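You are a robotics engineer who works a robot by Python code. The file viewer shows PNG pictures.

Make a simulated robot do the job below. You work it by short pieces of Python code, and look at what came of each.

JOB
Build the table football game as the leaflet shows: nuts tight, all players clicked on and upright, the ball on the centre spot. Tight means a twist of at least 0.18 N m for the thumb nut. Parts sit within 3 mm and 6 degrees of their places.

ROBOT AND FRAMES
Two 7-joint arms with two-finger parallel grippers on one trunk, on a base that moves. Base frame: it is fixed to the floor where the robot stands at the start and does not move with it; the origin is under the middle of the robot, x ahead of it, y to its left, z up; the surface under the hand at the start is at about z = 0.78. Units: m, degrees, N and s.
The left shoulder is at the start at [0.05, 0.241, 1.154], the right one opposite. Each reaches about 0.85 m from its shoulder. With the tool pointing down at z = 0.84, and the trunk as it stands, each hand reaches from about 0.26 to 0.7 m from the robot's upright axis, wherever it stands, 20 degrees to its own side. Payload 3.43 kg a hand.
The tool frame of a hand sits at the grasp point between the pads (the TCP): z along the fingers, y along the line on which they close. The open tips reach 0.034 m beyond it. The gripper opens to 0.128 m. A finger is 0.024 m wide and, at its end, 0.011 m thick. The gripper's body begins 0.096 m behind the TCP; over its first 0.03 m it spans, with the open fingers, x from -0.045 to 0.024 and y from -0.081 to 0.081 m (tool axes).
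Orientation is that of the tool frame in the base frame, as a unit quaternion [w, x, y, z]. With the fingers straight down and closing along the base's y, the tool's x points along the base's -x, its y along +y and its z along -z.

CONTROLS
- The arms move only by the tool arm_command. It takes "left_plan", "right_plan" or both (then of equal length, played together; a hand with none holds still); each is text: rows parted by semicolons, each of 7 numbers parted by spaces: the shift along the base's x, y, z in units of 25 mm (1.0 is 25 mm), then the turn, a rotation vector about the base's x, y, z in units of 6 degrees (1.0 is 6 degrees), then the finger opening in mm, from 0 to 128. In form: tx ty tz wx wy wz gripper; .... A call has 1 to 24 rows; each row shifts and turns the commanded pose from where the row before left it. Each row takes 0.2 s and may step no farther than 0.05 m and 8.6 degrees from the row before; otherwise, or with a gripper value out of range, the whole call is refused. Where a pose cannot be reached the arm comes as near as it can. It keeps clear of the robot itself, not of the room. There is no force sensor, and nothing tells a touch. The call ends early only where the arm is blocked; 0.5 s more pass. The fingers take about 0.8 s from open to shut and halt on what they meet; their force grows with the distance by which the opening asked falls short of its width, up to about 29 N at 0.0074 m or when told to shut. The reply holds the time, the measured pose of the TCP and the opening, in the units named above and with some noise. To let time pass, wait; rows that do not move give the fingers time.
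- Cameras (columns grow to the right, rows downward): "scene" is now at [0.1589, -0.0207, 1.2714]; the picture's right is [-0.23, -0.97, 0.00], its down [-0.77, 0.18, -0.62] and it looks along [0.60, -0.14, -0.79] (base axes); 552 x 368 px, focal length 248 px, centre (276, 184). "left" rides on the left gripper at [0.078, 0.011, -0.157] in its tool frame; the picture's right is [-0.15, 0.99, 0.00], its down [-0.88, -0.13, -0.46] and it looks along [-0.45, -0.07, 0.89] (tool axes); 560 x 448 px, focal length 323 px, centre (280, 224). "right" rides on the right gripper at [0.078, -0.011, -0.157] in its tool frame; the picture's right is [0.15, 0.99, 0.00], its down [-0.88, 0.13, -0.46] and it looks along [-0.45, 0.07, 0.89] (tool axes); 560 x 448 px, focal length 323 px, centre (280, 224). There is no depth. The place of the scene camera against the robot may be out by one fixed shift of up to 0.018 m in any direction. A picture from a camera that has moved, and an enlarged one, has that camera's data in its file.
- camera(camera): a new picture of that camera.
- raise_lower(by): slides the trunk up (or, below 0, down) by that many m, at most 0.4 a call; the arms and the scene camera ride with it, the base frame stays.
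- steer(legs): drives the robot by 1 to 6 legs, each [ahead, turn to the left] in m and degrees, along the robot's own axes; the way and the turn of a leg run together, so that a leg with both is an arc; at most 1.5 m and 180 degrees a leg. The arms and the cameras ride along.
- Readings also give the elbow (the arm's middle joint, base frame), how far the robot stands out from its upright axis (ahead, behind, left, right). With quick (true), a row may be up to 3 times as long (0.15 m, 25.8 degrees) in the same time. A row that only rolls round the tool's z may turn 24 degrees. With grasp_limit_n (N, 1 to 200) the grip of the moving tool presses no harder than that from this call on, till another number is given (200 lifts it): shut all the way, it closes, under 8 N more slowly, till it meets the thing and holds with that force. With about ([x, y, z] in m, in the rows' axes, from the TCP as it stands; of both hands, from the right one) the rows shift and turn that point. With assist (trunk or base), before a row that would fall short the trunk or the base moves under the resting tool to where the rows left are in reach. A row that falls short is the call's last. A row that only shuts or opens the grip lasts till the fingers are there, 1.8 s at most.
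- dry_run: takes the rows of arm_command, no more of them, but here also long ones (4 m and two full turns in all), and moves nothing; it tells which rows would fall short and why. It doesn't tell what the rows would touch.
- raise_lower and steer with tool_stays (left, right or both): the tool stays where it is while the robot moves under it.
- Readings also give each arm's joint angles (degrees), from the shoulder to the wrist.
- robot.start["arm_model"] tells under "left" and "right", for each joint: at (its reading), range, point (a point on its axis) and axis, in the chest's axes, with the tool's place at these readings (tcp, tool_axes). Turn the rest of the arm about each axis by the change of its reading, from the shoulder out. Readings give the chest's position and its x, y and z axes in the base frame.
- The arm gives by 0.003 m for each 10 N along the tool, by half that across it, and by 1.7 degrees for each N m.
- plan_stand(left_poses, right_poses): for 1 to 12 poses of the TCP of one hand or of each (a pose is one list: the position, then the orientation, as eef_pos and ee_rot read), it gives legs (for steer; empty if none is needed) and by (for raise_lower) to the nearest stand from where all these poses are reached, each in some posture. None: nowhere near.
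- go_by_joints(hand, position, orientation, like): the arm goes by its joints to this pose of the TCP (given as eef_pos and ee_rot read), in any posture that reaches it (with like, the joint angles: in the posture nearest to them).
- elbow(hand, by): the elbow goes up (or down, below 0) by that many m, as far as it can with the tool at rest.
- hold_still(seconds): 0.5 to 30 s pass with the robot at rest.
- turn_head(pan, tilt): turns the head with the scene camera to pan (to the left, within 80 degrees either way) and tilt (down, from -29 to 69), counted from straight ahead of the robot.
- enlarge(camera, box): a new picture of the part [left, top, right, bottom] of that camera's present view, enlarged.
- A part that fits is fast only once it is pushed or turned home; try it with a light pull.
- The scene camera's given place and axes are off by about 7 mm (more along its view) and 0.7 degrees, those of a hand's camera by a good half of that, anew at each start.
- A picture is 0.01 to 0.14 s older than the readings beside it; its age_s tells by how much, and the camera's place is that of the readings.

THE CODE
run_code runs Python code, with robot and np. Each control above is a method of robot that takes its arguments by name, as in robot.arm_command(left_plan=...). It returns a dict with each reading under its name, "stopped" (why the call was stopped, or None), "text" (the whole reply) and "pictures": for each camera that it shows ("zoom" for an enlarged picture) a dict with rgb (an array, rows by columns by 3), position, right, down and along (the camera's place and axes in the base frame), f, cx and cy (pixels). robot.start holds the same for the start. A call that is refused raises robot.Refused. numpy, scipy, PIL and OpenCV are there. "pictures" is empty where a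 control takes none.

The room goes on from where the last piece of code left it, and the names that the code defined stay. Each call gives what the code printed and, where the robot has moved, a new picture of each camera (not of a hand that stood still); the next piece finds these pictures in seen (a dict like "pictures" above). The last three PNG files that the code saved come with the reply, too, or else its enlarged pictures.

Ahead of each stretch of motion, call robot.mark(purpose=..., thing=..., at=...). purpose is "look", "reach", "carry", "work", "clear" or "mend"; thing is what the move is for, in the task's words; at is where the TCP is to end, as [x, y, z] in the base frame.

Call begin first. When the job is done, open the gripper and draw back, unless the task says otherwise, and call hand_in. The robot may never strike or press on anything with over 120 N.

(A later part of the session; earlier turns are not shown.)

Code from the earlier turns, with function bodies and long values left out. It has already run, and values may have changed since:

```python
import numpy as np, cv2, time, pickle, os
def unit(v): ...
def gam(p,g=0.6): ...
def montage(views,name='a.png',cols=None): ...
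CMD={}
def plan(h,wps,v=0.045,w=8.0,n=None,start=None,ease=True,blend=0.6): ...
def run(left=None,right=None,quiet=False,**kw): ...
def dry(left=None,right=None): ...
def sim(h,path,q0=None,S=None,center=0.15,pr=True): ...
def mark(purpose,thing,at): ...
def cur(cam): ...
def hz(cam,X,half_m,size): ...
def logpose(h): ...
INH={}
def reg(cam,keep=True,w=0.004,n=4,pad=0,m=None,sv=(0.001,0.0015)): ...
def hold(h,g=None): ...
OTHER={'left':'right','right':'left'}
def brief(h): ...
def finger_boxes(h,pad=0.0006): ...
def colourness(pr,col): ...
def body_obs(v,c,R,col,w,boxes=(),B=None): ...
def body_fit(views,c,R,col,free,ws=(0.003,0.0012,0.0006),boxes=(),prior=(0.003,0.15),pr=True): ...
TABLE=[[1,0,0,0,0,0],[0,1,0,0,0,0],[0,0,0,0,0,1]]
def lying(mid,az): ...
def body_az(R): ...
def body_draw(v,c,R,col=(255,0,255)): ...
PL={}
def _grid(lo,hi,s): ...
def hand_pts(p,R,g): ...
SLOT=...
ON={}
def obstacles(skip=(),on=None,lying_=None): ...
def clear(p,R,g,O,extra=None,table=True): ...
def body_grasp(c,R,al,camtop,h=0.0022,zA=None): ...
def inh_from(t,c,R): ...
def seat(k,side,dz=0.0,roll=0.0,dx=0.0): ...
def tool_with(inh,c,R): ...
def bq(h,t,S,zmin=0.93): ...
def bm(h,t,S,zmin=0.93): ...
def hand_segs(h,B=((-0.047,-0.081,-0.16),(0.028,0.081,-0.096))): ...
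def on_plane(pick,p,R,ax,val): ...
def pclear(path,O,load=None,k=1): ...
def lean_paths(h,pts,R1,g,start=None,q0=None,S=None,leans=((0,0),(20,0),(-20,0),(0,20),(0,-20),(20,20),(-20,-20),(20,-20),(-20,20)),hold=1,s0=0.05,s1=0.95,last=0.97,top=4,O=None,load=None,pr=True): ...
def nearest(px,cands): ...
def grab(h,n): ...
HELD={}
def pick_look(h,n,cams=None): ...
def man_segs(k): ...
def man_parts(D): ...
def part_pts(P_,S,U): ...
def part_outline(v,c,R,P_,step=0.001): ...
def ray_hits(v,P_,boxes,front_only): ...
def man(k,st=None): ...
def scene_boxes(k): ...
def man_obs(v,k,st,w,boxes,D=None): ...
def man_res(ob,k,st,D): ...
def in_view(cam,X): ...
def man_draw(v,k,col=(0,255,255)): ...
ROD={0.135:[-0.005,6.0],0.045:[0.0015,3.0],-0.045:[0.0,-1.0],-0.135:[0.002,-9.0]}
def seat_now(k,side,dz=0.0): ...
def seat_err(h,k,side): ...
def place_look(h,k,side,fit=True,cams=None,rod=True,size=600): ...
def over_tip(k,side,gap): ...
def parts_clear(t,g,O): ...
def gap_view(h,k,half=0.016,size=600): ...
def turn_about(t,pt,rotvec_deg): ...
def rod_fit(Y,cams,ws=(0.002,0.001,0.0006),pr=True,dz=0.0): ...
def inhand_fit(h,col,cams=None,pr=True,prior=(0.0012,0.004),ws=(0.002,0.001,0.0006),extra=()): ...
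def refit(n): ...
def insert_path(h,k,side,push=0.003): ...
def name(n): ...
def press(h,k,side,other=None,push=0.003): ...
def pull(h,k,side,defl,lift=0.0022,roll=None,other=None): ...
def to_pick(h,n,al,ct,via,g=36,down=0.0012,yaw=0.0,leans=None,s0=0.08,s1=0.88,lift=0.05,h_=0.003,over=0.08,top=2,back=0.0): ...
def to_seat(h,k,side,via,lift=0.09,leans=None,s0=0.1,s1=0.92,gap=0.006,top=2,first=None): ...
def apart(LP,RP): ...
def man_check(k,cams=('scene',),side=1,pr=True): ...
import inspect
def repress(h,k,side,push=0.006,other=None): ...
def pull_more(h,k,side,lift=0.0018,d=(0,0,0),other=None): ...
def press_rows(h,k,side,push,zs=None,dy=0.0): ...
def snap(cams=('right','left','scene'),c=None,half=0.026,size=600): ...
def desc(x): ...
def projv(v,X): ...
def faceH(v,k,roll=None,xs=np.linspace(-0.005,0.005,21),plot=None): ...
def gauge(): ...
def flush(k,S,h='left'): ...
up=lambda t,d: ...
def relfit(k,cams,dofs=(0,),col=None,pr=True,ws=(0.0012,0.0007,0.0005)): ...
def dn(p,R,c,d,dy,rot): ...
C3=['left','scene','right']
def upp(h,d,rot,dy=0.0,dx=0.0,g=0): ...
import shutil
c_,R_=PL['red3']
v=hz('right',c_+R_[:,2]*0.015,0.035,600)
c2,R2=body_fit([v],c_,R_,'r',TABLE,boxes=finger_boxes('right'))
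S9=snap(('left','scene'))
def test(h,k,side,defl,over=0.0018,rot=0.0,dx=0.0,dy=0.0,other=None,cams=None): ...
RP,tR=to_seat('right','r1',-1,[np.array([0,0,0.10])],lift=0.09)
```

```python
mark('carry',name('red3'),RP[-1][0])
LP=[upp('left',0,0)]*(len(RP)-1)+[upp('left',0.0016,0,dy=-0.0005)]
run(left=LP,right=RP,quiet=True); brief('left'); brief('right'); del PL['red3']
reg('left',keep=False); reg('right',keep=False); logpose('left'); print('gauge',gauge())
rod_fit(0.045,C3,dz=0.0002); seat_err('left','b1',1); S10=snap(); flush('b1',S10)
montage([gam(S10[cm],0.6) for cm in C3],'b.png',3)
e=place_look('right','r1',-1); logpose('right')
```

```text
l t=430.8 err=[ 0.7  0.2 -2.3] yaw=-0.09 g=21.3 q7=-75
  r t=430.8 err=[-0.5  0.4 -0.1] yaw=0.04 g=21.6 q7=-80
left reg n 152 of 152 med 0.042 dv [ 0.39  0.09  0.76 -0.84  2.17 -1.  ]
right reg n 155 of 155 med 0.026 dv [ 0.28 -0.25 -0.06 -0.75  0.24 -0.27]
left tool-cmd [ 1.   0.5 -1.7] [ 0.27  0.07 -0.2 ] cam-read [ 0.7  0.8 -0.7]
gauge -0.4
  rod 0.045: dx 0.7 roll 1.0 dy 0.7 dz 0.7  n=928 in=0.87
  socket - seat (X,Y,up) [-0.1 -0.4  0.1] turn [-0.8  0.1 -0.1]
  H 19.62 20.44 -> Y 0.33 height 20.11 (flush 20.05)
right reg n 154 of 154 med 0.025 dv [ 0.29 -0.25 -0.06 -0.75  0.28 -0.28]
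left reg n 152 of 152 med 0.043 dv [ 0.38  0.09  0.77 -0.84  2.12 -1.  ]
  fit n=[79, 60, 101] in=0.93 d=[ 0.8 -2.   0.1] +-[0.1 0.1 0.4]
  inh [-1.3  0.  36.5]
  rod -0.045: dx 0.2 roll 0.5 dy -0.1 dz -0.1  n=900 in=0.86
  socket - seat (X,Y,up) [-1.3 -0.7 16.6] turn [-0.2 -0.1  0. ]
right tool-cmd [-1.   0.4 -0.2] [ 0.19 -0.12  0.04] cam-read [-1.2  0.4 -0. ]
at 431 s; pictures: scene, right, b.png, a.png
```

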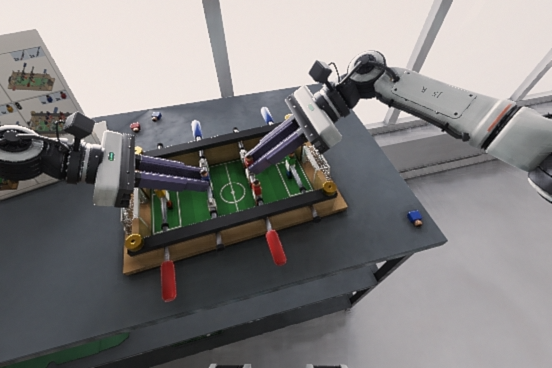

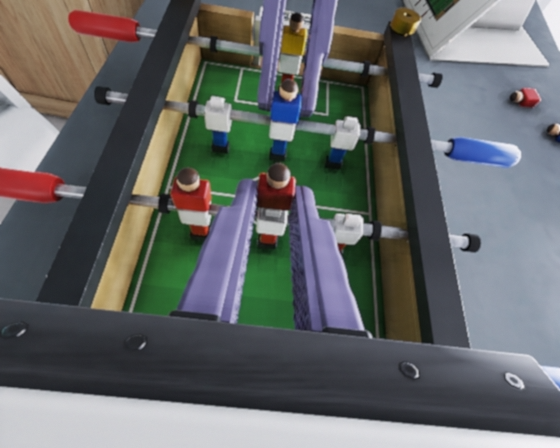

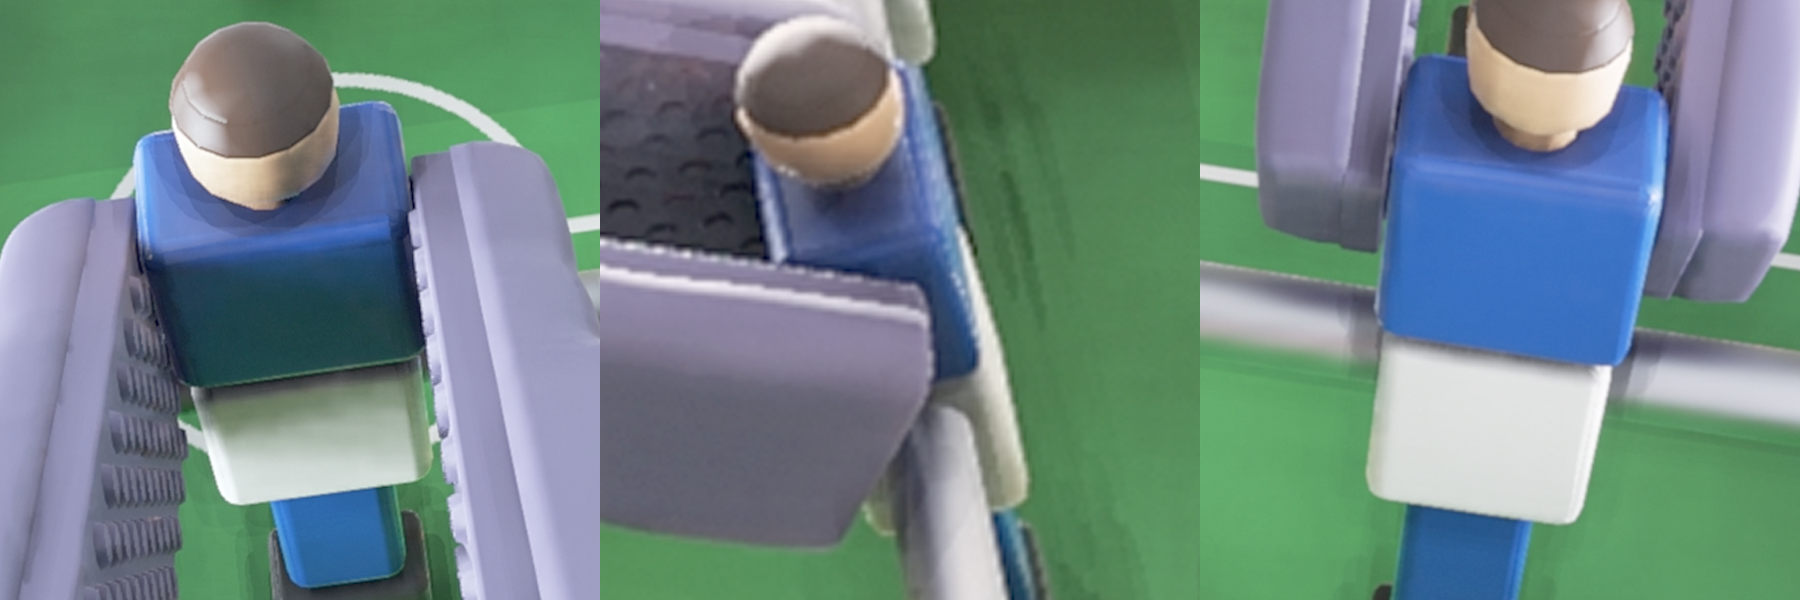

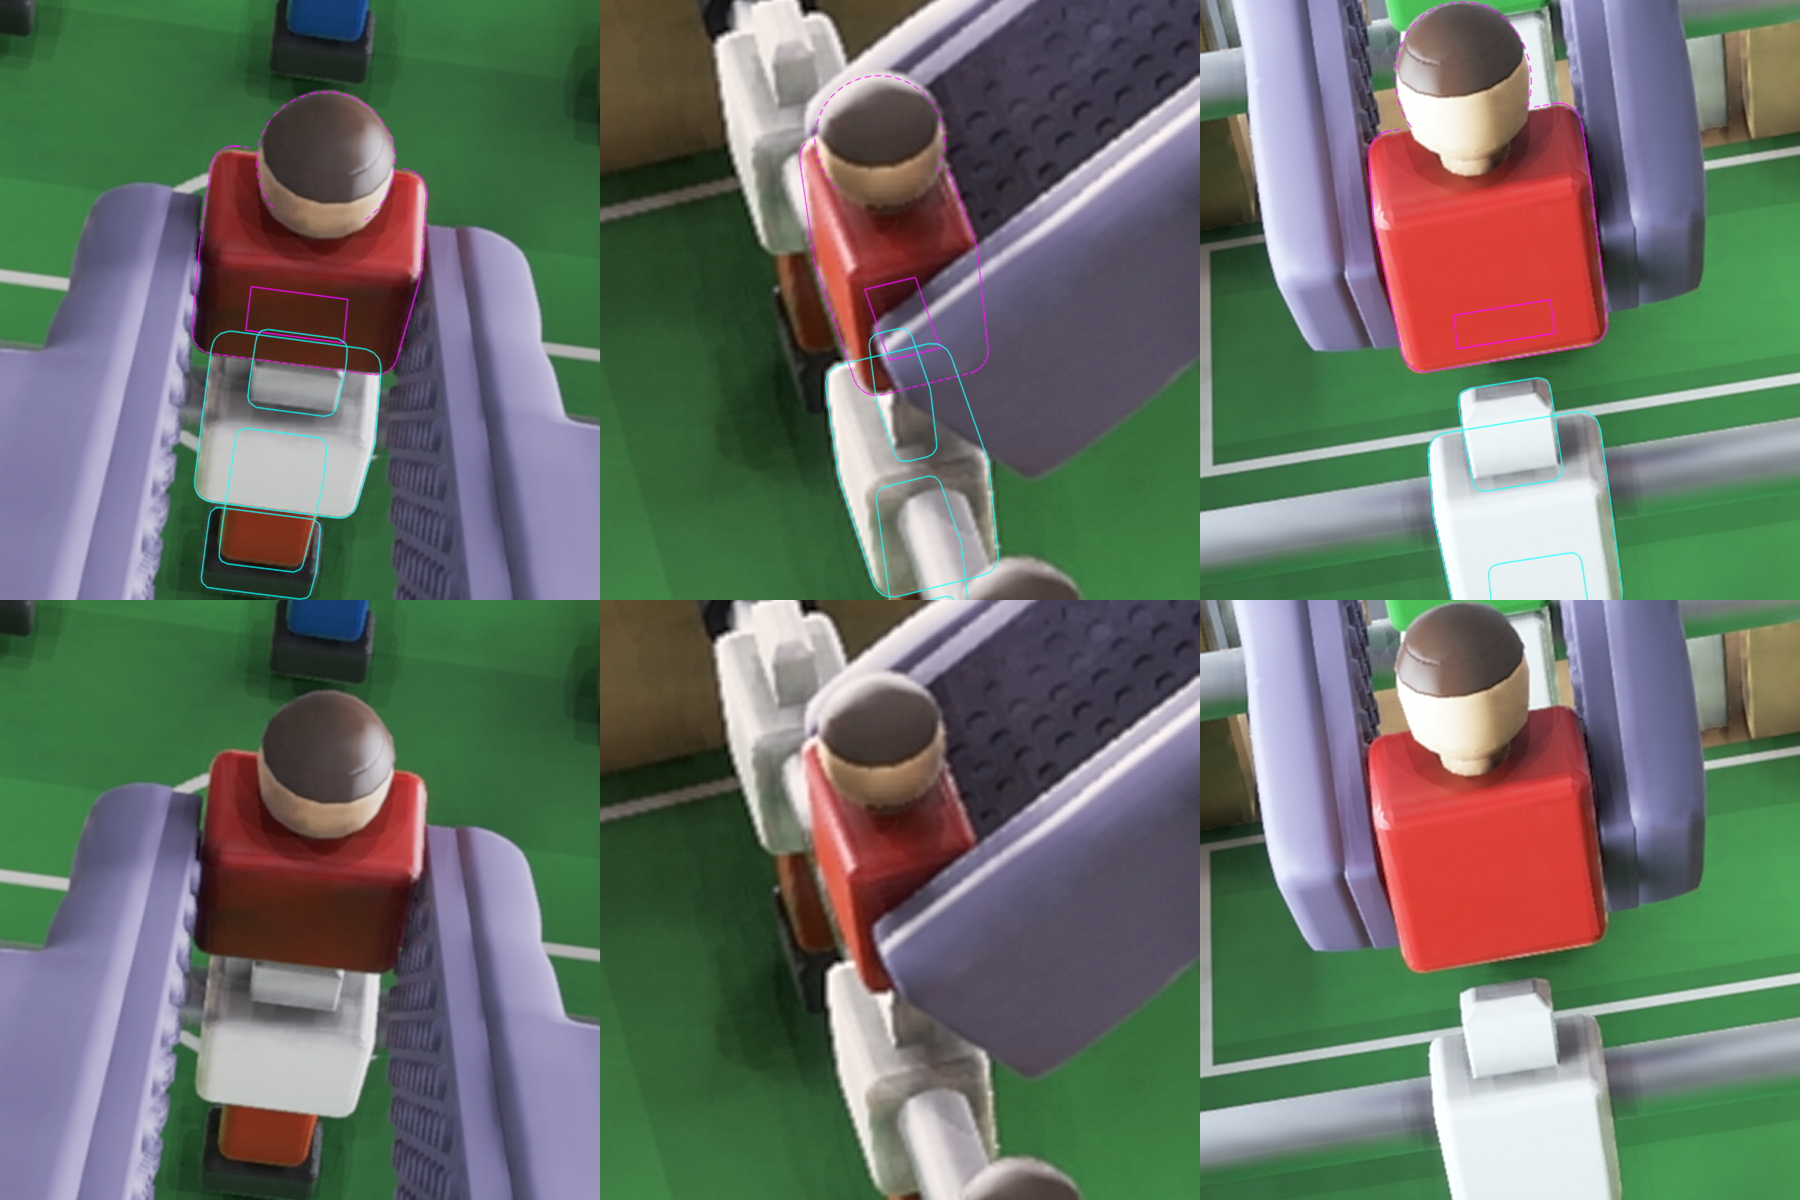

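```python
ON['b1']='blue1'; ROD[0.045]=[0.0007,1.0,0,0]
out=[]
for n in ('redB','blueB'):
    c_,R_=PL[n]; cams=['scene']+(['right'] if in_view('right',c_+R_[:,2]*0.005) else [])
    vs=[hz(cm,c_+R_[:,2]*0.015,0.035,500) for cm in cams]
    for v in vs: c2,R2=body_fit([v],c_,R_,n[0],TABLE)
    c2,R2=body_fit(vs,c_,R_,n[0],TABLE); out+=[gam(body_draw(v,c2,R2),0.7) for v in vs]; PL[n]=(c2,R2); print(n,cams,np.round(c2,4))
montage(out,'a.png',2)
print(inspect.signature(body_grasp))
t=body_grasp(*PL['blueB'],36,True,h=0.003); c_,R_=PL['blueB']; print(np.round(t[1].T@(c_-t[0])*1000,1))
t=body_grasp(*PL['blueB'],36,True,h=0.0042); print(np.round(t[1].T@(c_-t[0])*1000,1))
for zA in (0.0135,0.015,0.0165):
    t=body_grasp(*PL['blueB'],36,True,h=0.0035,zA=zA); print(zA,np.round(t[1].T@(c_-t[0])*1000,1))
```

```text
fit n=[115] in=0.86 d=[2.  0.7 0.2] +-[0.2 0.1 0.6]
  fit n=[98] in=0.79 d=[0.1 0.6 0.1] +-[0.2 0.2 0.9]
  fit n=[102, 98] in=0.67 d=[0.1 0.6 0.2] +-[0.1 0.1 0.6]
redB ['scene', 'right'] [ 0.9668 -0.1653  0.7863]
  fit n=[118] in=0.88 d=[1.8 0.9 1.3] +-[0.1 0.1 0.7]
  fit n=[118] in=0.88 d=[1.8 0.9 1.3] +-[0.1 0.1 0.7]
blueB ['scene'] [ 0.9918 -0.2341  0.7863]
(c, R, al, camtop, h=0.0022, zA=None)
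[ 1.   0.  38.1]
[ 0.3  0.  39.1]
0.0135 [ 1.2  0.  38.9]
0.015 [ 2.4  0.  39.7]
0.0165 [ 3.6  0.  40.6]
at 431 s; pictures: a.png
```

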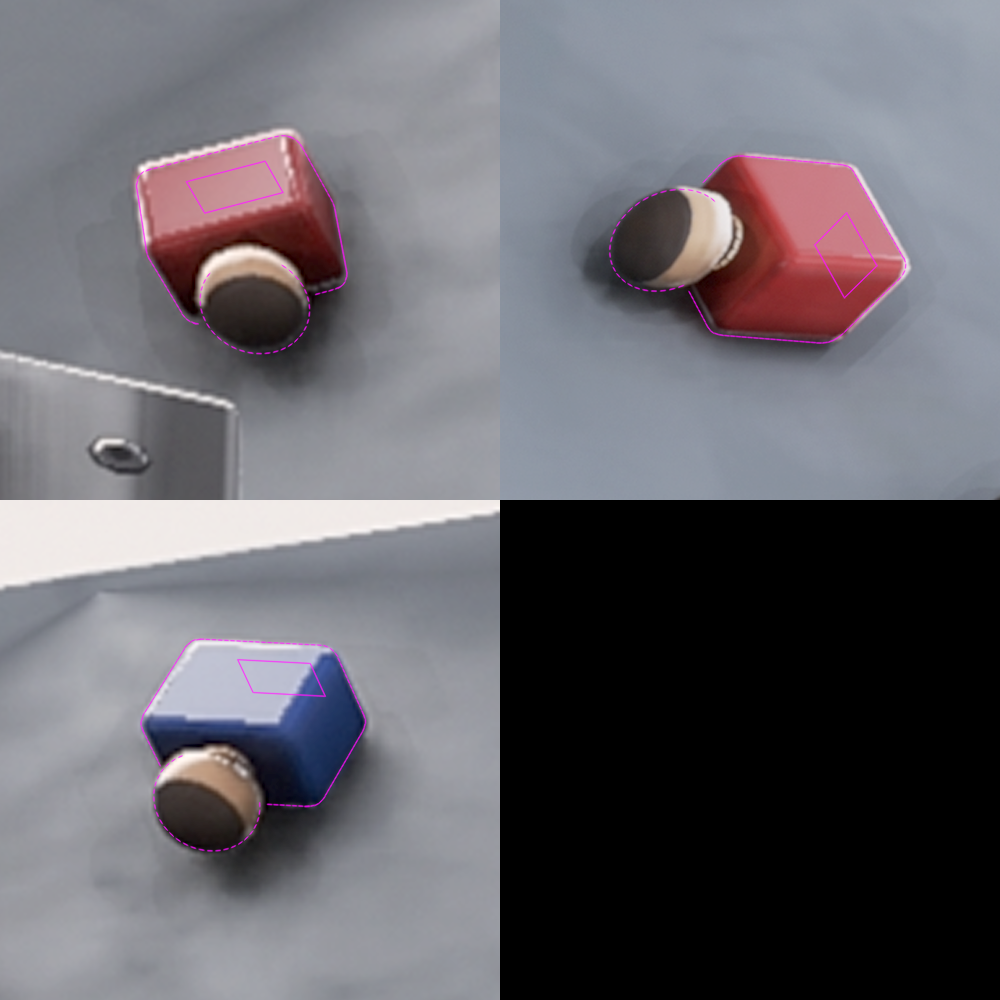

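```python
PL['blueB']=(PL['blueB'][0]-[0.0018,0.0002,0],PL['blueB'][1])
def to_pick(h,n,al,ct,via,g=36,down=0.0015,yaw=0.0,leans=None,s0=0.08,s1=0.88,lift=0.05,h_=0.003,over=0.08,top=2,back=0.0,zA=None,g0=30,stop=0.0):
    p,R,_=CMD[h]; p0=p-[0,0,down]; O=obstacles(); c_,R_=PL[n]; m_=c_+R_[:,2]*0.01
    t=turn_about(body_grasp(c_,R_,al,ct,h=h_,zA=zA),m_,[0,0,yaw]); hb=-unit(t[1][:,2]*[1,1,0])*back; kw=dict(leans=leans) if leans else {}
    pts=[p0+[0,0,lift]-R[:,2]*0.012]+[(p0+t[0])/2+v for v in via]+[t[0]+[0,0,over]+hb,t[0]+[0,0,0.028]]
    res=lean_paths(h,pts,t[1],g,start=[p0,R,g],top=top,O=O,s0=s0,s1=s1,**kw)
    P_=res[0][1]
    if not stop: P_=P_[:-1]+plan(h,[(P_[-1][0],t[1],g),(t[0],t[1],g)],start=P_[-2],n=3)
    P_=[(a,b,g0 if i<2 else g_) for i,(a,b,g_) in enumerate(P_)]; cl=pclear(P_,O)
    print('  ends',cl[0],cl[1],cl[-3],cl[-1],'mid',min(cl[2:-3])); sim(h,P_,center=0); return [(p0,R,0),(p0,R,g0)],P_,t
rel,LP,tL=to_pick('left','blueB',36,True,[np.array([0,-0.02,0.09])],h_=0.0035,zA=0.015,back=0.03,top=4)
print(len(LP),apart(LP,[CMD['right']]),parts_clear(tL,0.036,obstacles(skip=('blueB',))))
```

```text
l lean(0, 0) n=12 roll=-50 m=23 ez=1.13 jump=12 [88, 29, -121, 37, -64, 34, -2] (18, 'finger', 'b1h', 1)
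  l lean(20, 0) n=14 roll=-50 m=26 ez=1.13 jump=14 [86, 30, -116, 37, -69, 35, -1] (17, 'finger', 'b1h', 1)
  l lean(0, -20) n=14 roll=-50 m=25 ez=1.12 jump=17 [85, 30, -113, 37, -71, 36, 0] (16, 'finger', 'b1h', 1)
  l lean(20, -20) n=16 roll=-50 m=26 ez=1.12 jump=13 [84, 30, -109, 37, -75, 37, 0] (16, 'finger', 'b1h', 1)
  ends (7, 'finger', 'b1', 0) (18, 'finger', 'b1h', 1) (20, 'body', 'leaflet', 11) (7, 'finger', 'blueB', 13) mid (20, 'body', 'leaflet', 10)
sim left n=14 end=[83, 27, -118, 32, -62, 33, -6] margin=23@9 err=0.2 jump=12 elbz=1.11
14 (86, 0) {'finger': (23, 'redB'), 'body': (18, 'leaflet'), 'cam': (74, 'leaflet')}
at 431 s; pictures: none, as the robot has not moved
```

```python
e=press('right','r1',-1,other=[rel[0],rel[0],rel[1]],push=0.005); HELD['left']=None; brief('left'); print('gauge',round(cur('right')['chestR'][2,0]*1000,2))
cc=man('r1')[0]+[0,0,0.008]; flush('r1',snap(c=cc))
```

```text
step [ 1.4  0.7 -4. ] 0.3
  r t=432.5 err=[-2.3  0.   5.2] yaw=0.08 g=21.6 q7=-82
right reg n 153 of 153 med 0.033 dv [ 1.14  0.31 -0.01 -0.45 -0.36  0.23]
left reg n 156 of 156 med 0.037 dv [-0.26 -0.08 -0.01 -1.25  0.98 -1.81]
  fit n=[79, 53, 100] in=0.95 d=[0.1 0.  1. ] +-[0.1 0.1 0.6]
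  inh [-1.2  0.  36.6]
  rod -0.045: dx 0.1 roll 0.0 dy -0.1 dz -0.2  n=912 in=0.86
  socket - seat (X,Y,up) [-0.   0.4  0.2] turn [1.4 0.  0.1]
right tool-cmd [-1.   0.3  4.6] [ 0.65 -0.15  0.17] cam-read [ 0.6 -0.2 -1.1]
  l t=432.5 err=[0.7 1.  2.4] yaw=-0.04 g=30.5 q7=-76
gauge 0.9
  H 20.28 16.74 -> Y -1.44 height 19.02 (flush 20.05)
at 433 s; pictures: scene, right, left, a.png
```

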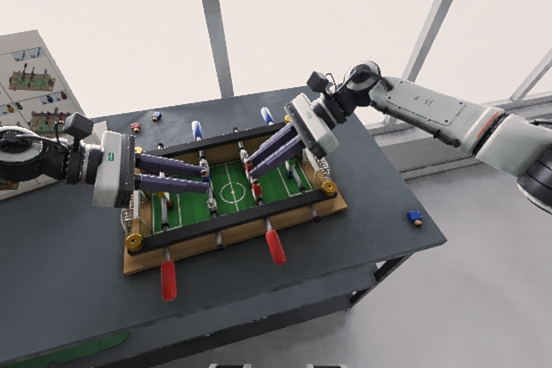

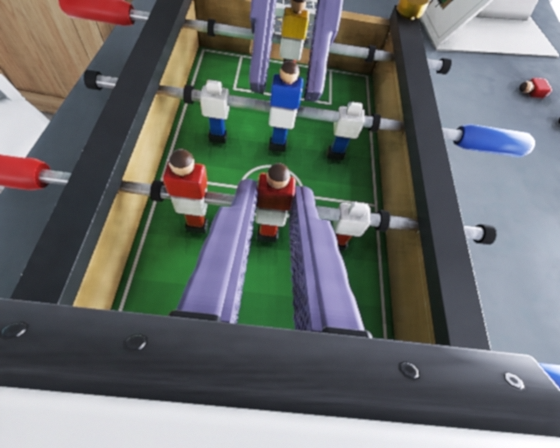

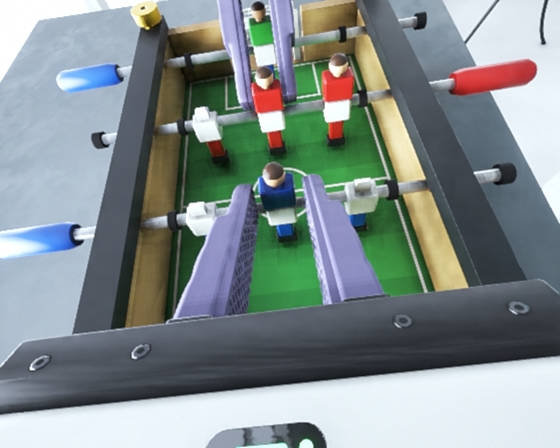

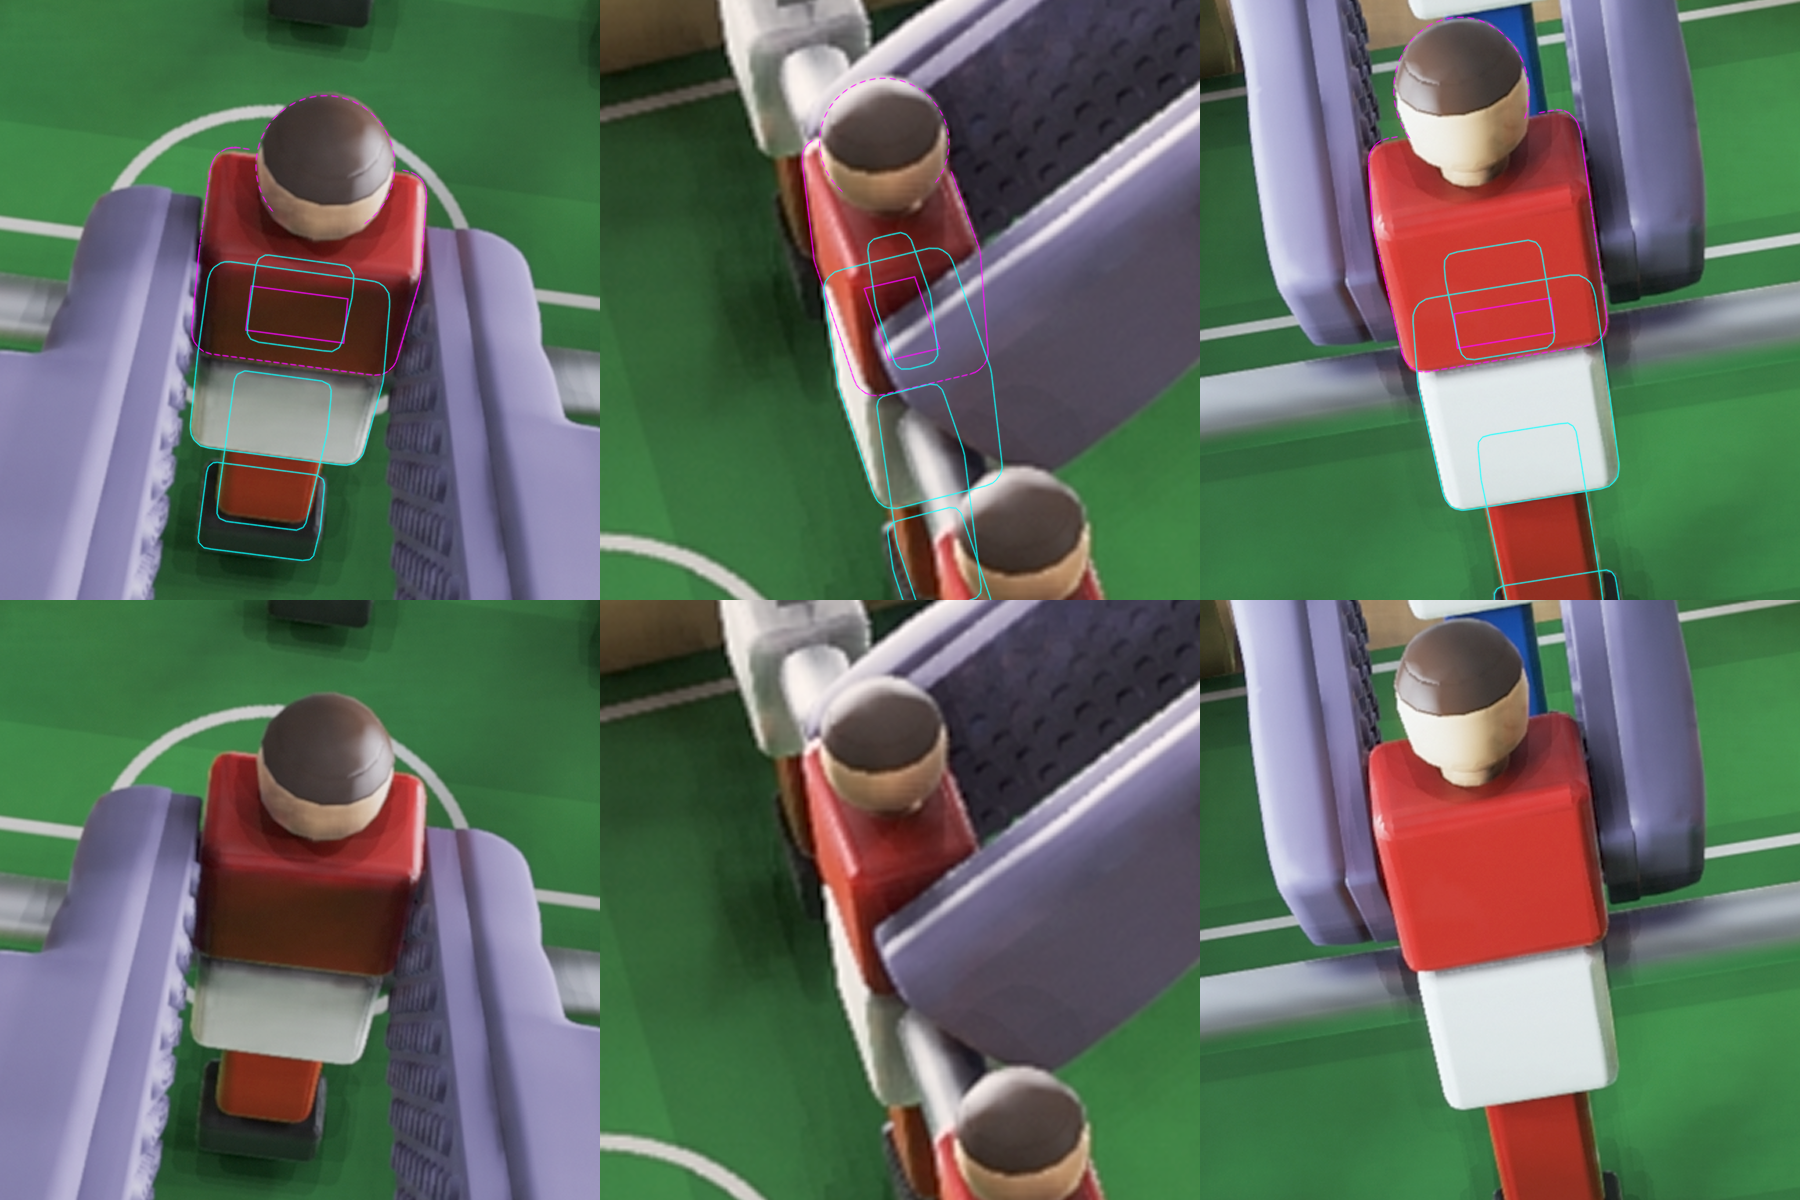

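```python
def test_rows(h,defl,over=0.0023,rot=0.0,dx=0.0,dy=0.0):
    return [upp(h,defl*0.7,rot*0.7,dy*0.5,dx*0.3),upp(h,defl,rot,dy,dx),upp(h,defl+over,rot,dy,dx)]
def test_look(h,k,side,cams=None,fn='a.png',A=None):
    Y=SLOT[k][1]; cams=cams or [h,'scene']; cc=man(k)[0]+[0,0,0.008]
    for cm in cams:
        if cm!='scene': reg(cm,keep=False)
    logpose(h); print('gauge',round(cur(h)['chestR'][2,0]*1000,2)); rod_fit(Y,cams,dz=0.0002); seat_err(h,k,side); B=snap(cams,cc)
    montage([gam(S[cm],0.6) for S in ([A] if A else [])+[B] for cm in cams],fn,len(cams))
A=snap(('right','scene'),cc)
TR=test_rows('right',0.0046,0.0023,rot=0.0); RP=TR[:2]+[TR[1]]*(len(LP)-3)+[TR[2]]
mark('reach',name('blueB'),LP[-1][0]); run(left=LP,right=RP,quiet=True); brief('left'); brief('right')
test_look('right','r1',-1,fn='b.png',A=A)
pick_look('left','blueB',cams=('left',)+(('right',) if in_view('right',PL['blueB'][0]) else ()))
```

```text
l t=436.3 err=[-0.9 -0.4 -0.1] yaw=-0.35 g=36.3 q7=-6
  r t=436.3 err=[-2.2  0.   0.1] yaw=0.01 g=21.6 q7=-81
right reg n 173 of 173 med 0.033 dv [ 1.16  0.59 -0.25  1.02  0.06  0.33]
right tool-cmd [-1.1  0.6 -0.9] [-0.18  0.04  0.04] cam-read [ 0.4 -0.5 -1.6]
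gauge -0.2
  rod -0.045: dx 0.1 roll -1.1 dy -0.2 dz 0.6  n=475 in=0.83
  socket - seat (X,Y,up) [-0.1  0.2  0.4] turn [ 1.7  0.1 -0. ]
left tool-cmd [-1.4 -0.8  0.4] [-0.17  0.06 -0.3 ] cam-read [-1.  -0.9  1. ]
  fit n=[127] in=0.78 d=[-1.3 -0.1 -0.6] +-[0.1 0.1 0.5]
corner A in body (x,y,z) [ 1.5 -3.4 15.8] over table 3.9 g 36.3
at 436 s; pictures: scene, left, b.png, a.png
```

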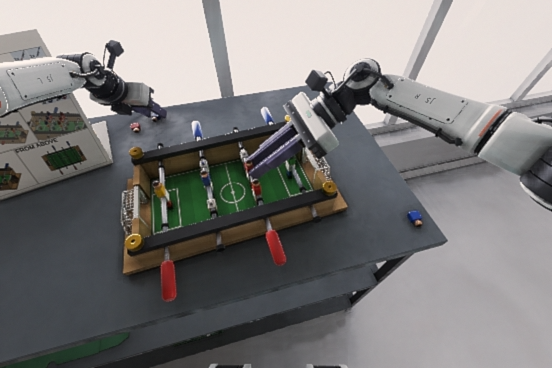

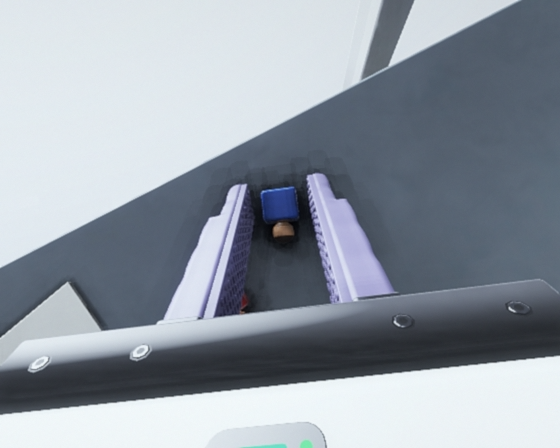

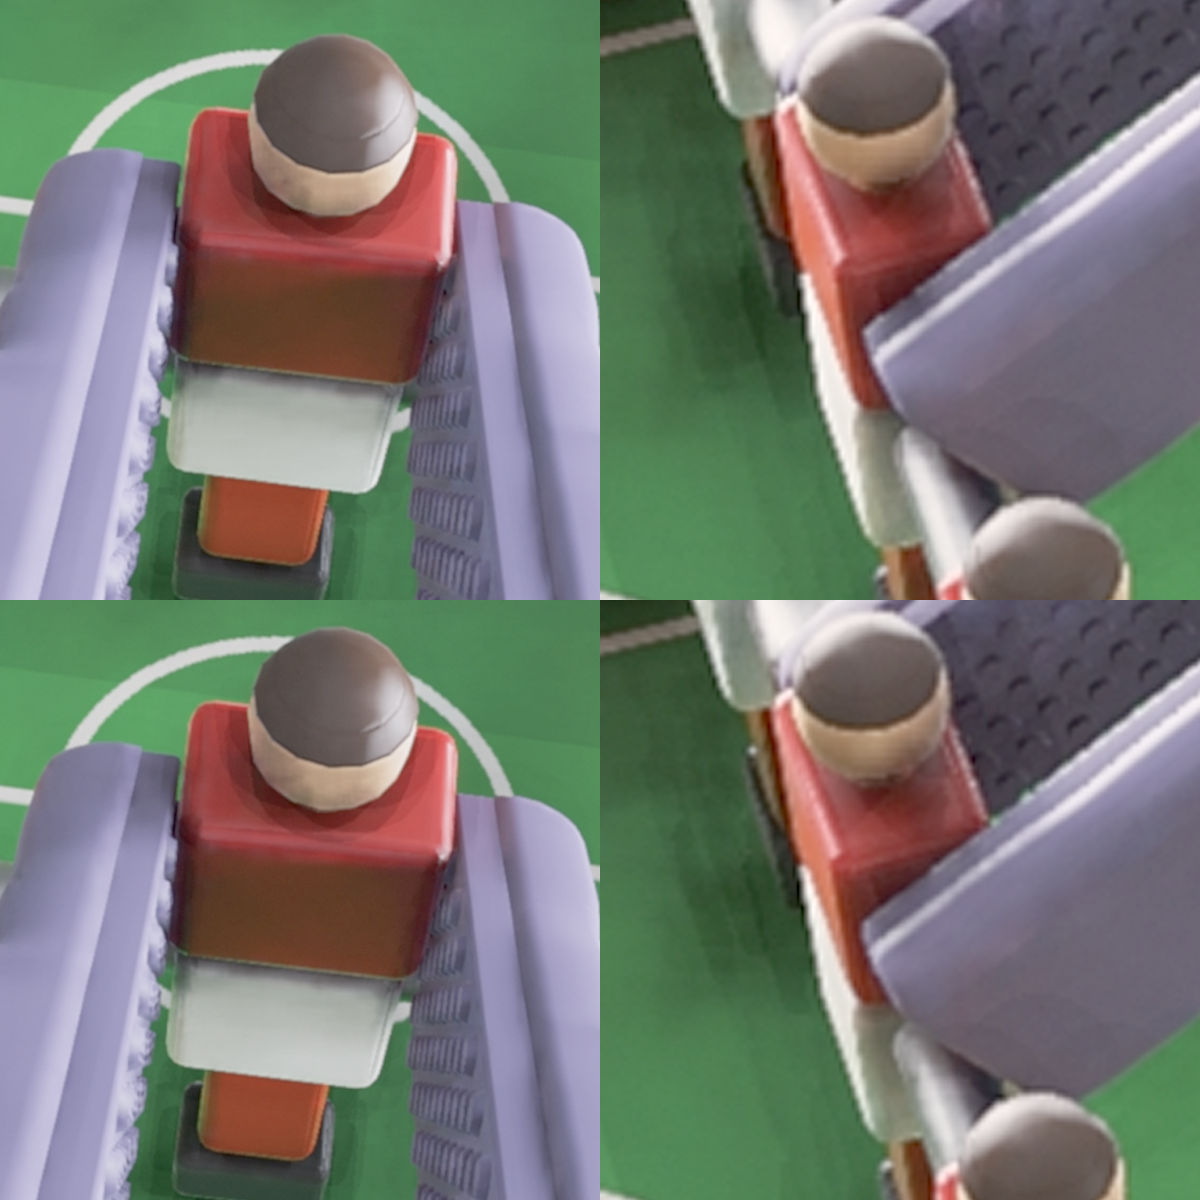

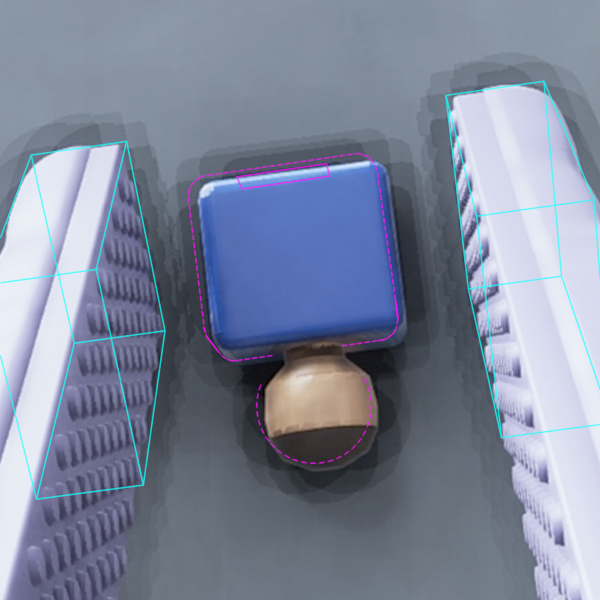

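```python
ON['r1']='red3'; ROD[-0.045]=[0.0001,-1.0,0,0]
refit('blue3')
rel,RP,tR=to_pick('right','blue3',32,False,[np.array([0,0,0.11])],h_=0.0042,zA=0.015,down=0.001,top=3)
print(np.round(tR[1].T@(PL['blue3'][0]-tR[0])*1000,1))
mark('reach',name('blueB'),CMD['left'][0]); p,R,g=CMD['left']
run(left=[(p,R,36),(p,R,0)],right=rel,quiet=True); brief('left'); brief('right'); HELD['right']=None
c_,R_=PL['blueB']; v=hz('left',c_+R_[:,2]*0.015,0.035,600); c2,R2=body_fit([v],c_,R_,'b',TABLE,boxes=finger_boxes('left')); PL['blueB']=(c2,R2); grab('left','blueB'); print(np.round(INH['left'][0]*1000,1))
montage([gam(body_draw(v,c2,R2),0.7)],'a.png',1)
LP,tL=to_seat('left','b2',1,[np.array([-0.02,-0.02,0.08])],first=np.array([-0.015,0,0.06]),top=3)
print(len(LP),len(RP),apart(LP,RP))
```

```text
fit n=[122] in=0.75 d=[0. 0. 0.] +-[0.1 0.1 0.7]
  r lean(-20, 20) n=19 roll=-99 m=16 ez=1.05 jump=10 [74, 81, -98, 135, -137, 55, -122] (16, 'finger', 'r1h', 1)
  r lean(0, 0) n=19 roll=-99 m=16 ez=1.05 jump=8 [65, 81, -89, 135, -137, 56, -123] (13, 'finger', 'r1h', 1)
  r lean(0, 20) n=20 roll=-99 m=16 ez=1.05 jump=9 [68, 81, -92, 135, -137, 55, -123] (14, 'finger', 'r1h', 1)
  ends (3, 'finger', 'r1', 0) (15, 'finger', 'r1h', 1) (19, 'finger', 'blue3', 18) (7, 'finger', 'blue3', 20) mid (30, 'finger', 'gkh', 5)
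sim right n=21 end=[71, 79, -101, 132, -143, 52, -118] margin=8@16 err=0.1 jump=10 elbz=1.05
[-2.4  0.  39.3]
  l t=437.5 err=[-0.9 -0.4  0. ] yaw=-0.35 g=21.5 q7=-6
  r t=437.5 err=[-2.2 -0.1  1. ] yaw=0.23 g=29.3 q7=-81
  fit n=[60] in=0.90 d=[-2.3 -0.7 -0.2] +-[0.2 0.3 1.2]
[ 1.4  0.  39.7]
  l lean(-20, 20) n=26 roll=-129 m=22 ez=1.12 jump=7 [98, 61, -123, 96, -25, 34, 96] (7, 'load', 'b2t', 25)
  l lean(0, 20) n=25 roll=-129 m=21 ez=1.12 jump=7 [98, 61, -123, 96, -25, 34, 96] (7, 'load', 'b2t', 24)
  l lean(20, 20) n=24 roll=-129 m=20 ez=1.12 jump=7 [97, 61, -122, 96, -26, 34, 96] (7, 'load', 'b2t', 23)
  ends (19, 'body', 'leaflet', 0) (14, 'finger', 'b2t', 24) (7, 'load', 'b2t', 25) mid (12, 'cam', 'leaflet', 10) seated {'finger': (6, 'rail1'), 'body': (29, 'nut11'), 'cam': (34, 'goal1')}
26 21 (269, 0)
at 437 s; pictures: scene, right, left, a.png
```

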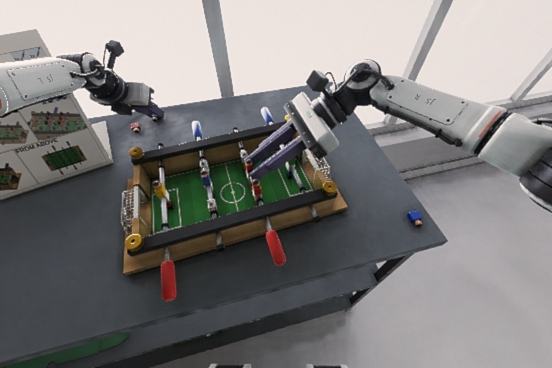

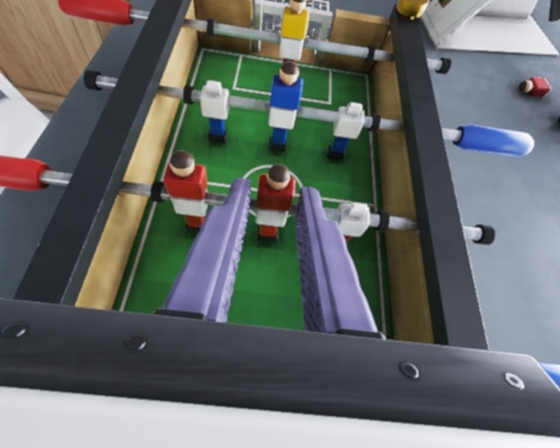

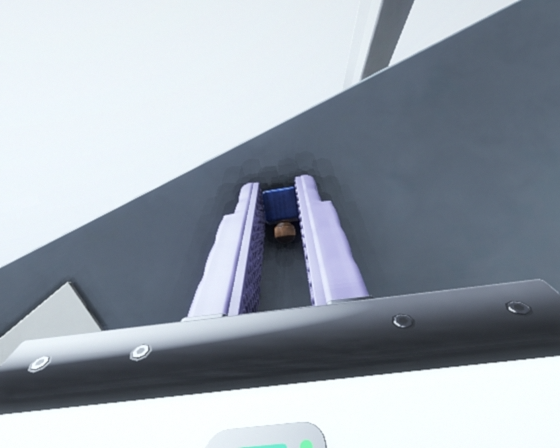

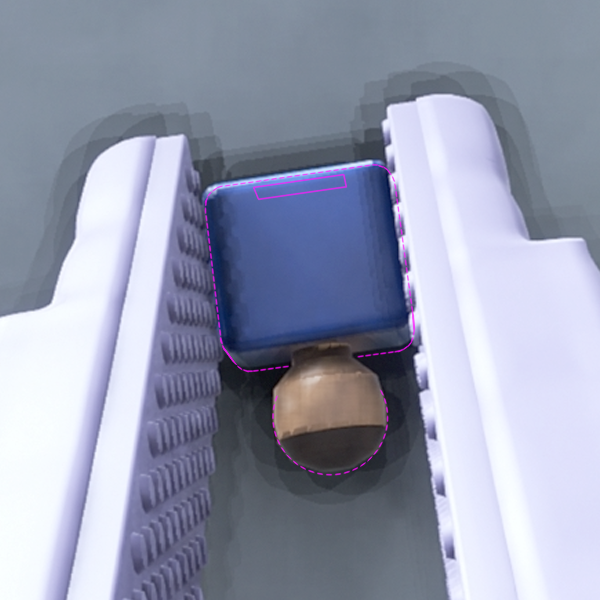

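```python
best=None
for via,s0 in (((-0.03,-0.06,0.07),0.1),((-0.05,-0.05,0.07),0.1),((-0.06,-0.02,0.07),0.2),((-0.04,-0.08,0.08),0.05)):
    print(via,s0); P_,t=to_seat('left','b2',1,[np.array(via)],first=np.array([-0.015,-0.008,0.055]),top=2,s0=s0,leans=((0,0),(20,0),(0,20),(20,20),(20,-20),(0,-20)))
    O=obstacles(skip=('blueB',)); lf=min(pclear(P_,{'leaflet':O['leaflet']},INH['left'])[2:]); print('   leaflet',lf,len(P_))
    sc=min(lf[0],35)-len(P_)
    if best is None or sc>best[0]: best=(sc,P_)
LP=best[1]; print(len(LP)); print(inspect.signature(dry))
```

```text
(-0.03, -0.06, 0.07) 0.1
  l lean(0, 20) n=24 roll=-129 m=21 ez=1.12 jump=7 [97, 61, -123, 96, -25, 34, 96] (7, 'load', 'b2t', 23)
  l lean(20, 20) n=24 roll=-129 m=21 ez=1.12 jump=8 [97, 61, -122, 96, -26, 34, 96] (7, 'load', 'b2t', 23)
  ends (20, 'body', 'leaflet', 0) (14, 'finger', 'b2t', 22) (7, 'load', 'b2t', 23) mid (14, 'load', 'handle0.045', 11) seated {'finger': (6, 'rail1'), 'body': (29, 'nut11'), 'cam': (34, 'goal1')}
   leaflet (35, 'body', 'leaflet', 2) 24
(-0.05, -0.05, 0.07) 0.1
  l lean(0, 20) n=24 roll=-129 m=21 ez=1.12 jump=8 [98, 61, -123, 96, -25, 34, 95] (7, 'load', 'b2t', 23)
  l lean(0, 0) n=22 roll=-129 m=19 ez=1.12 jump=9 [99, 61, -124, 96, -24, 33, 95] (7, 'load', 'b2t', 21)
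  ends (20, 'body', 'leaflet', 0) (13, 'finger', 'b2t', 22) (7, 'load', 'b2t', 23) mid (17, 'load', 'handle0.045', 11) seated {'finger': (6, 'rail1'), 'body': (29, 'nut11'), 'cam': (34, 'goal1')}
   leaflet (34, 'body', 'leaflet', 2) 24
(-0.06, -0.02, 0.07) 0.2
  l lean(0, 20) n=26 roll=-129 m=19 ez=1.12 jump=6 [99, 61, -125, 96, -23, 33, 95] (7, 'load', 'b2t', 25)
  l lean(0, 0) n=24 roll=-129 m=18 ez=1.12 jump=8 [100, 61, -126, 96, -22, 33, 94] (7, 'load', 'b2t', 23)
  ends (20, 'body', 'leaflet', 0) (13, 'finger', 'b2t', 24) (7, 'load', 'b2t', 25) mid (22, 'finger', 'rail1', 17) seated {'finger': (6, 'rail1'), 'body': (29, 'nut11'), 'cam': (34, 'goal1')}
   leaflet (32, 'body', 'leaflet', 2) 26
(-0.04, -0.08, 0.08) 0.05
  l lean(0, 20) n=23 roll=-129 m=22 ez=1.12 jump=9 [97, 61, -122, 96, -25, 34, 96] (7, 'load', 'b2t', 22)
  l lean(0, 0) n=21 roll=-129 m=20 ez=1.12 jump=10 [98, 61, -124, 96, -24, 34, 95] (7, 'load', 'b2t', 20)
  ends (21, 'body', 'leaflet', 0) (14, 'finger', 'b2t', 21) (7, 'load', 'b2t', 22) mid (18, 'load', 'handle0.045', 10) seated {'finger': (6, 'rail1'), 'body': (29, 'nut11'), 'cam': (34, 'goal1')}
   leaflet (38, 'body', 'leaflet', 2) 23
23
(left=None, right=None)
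at 437 s; pictures: none, as the robot has not moved
```

```python
LP,tL=to_seat('left','b2',1,[np.array([-0.04,-0.08,0.11])],first=np.array([-0.015,-0.008,0.055]),top=2,s0=0.05,leans=((0,0),(0,20)))
print(len(LP),apart(LP,RP)); sim('left',LP,center=0)
r=dry(right=RP); print(str(r)[:600] if r is not None else '')
r=dry(left=LP[:24]); print(str(r)[:600] if r is not None else '')
```

```text
l lean(0, 20) n=23 roll=-129 m=22 ez=1.12 jump=9 [97, 61, -123, 96, -25, 34, 96] (7, 'load', 'b2t', 22)
  l lean(0, 0) n=21 roll=-129 m=20 ez=1.12 jump=10 [98, 61, -124, 96, -24, 34, 95] (7, 'load', 'b2t', 20)
  ends (21, 'body', 'leaflet', 0) (14, 'finger', 'b2t', 21) (7, 'load', 'b2t', 22) mid (29, 'body', 'leaflet', 1) seated {'finger': (6, 'rail1'), 'body': (29, 'nut11'), 'cam': (34, 'goal1')}
23 (268, 0)
sim left n=23 end=[97, 61, -123, 96, -25, 34, 96] margin=22@19 err=0.2 jump=9 elbz=1.12
DRY every row is in reach
{'stopped': None, 'text': 'every row is in reach', 'every row is in reach': '', 'pictures': {}}
DRY every row is in reach
{'stopped': None, 'text': 'every row is in reach', 'every row is in reach': '', 'pictures': {}}
at 437 s; pictures: scene
```

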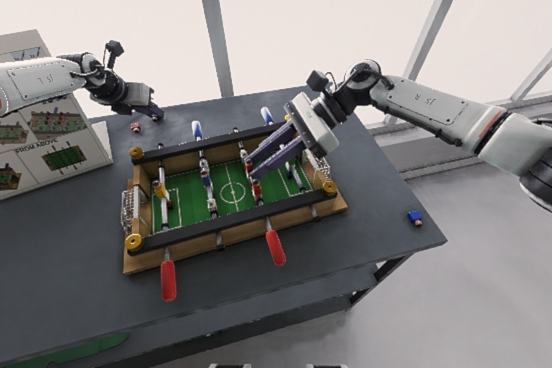

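```python
mark('carry',name('blueB'),LP[-1][0]); run(left=LP,right=RP,quiet=True); brief('left'); brief('right'); del PL['blueB']
pick_look('right','blue3'); shutil.copy('a.png','b.png')
e=place_look('left','b2',1); logpose('left')
```

```text
l t=442.5 err=[-1.5  0.4 -2.2] yaw=0.12 g=21.5 q7=96
  r t=442.5 err=[-1.9 -0.5 -0.2] yaw=0.28 g=35.4 q7=-119
right tool-cmd [-1.1 -0.6  1.1] [0.24 0.27 0.21] cam-read [1.5 0.1 2.4]
  fit n=[104] in=0.79 d=[ 1.8 -0.3  0.9] +-[0.2 0.1 0.8]
  fit n=[10] in=1.00 d=[ 0.4 -0.2  0.3] +-[ 1.1  3.6 13.6]
corner A in body (x,y,z) [ 0.8 -2.1 16.1] over table 5.2 g 35.4
left reg n 121 of 121 med 0.05 dv [ 0.54  0.23  0.55  0.24  0.98 -0.42]
  fit n=[66, 76] in=0.92 d=[ 0.5 -0.2  0. ] +-[0.1 0.1 0.4]
  inh [ 1.8  0.  39.5]
  rod 0.045: dx 0.2 roll 0.7 dy 0.5 dz -0.1  n=488 in=0.93
  socket - seat (X,Y,up) [-0.  -0.2 13.6] turn [-0.6  0.2  0.1]
left tool-cmd [-0.6 -0.1 -1.2] [0.14 0.18 0.09] cam-read [ 1.  -1.7  1.2]
at 442 s; pictures: scene, right, left, b.png, a.png
```

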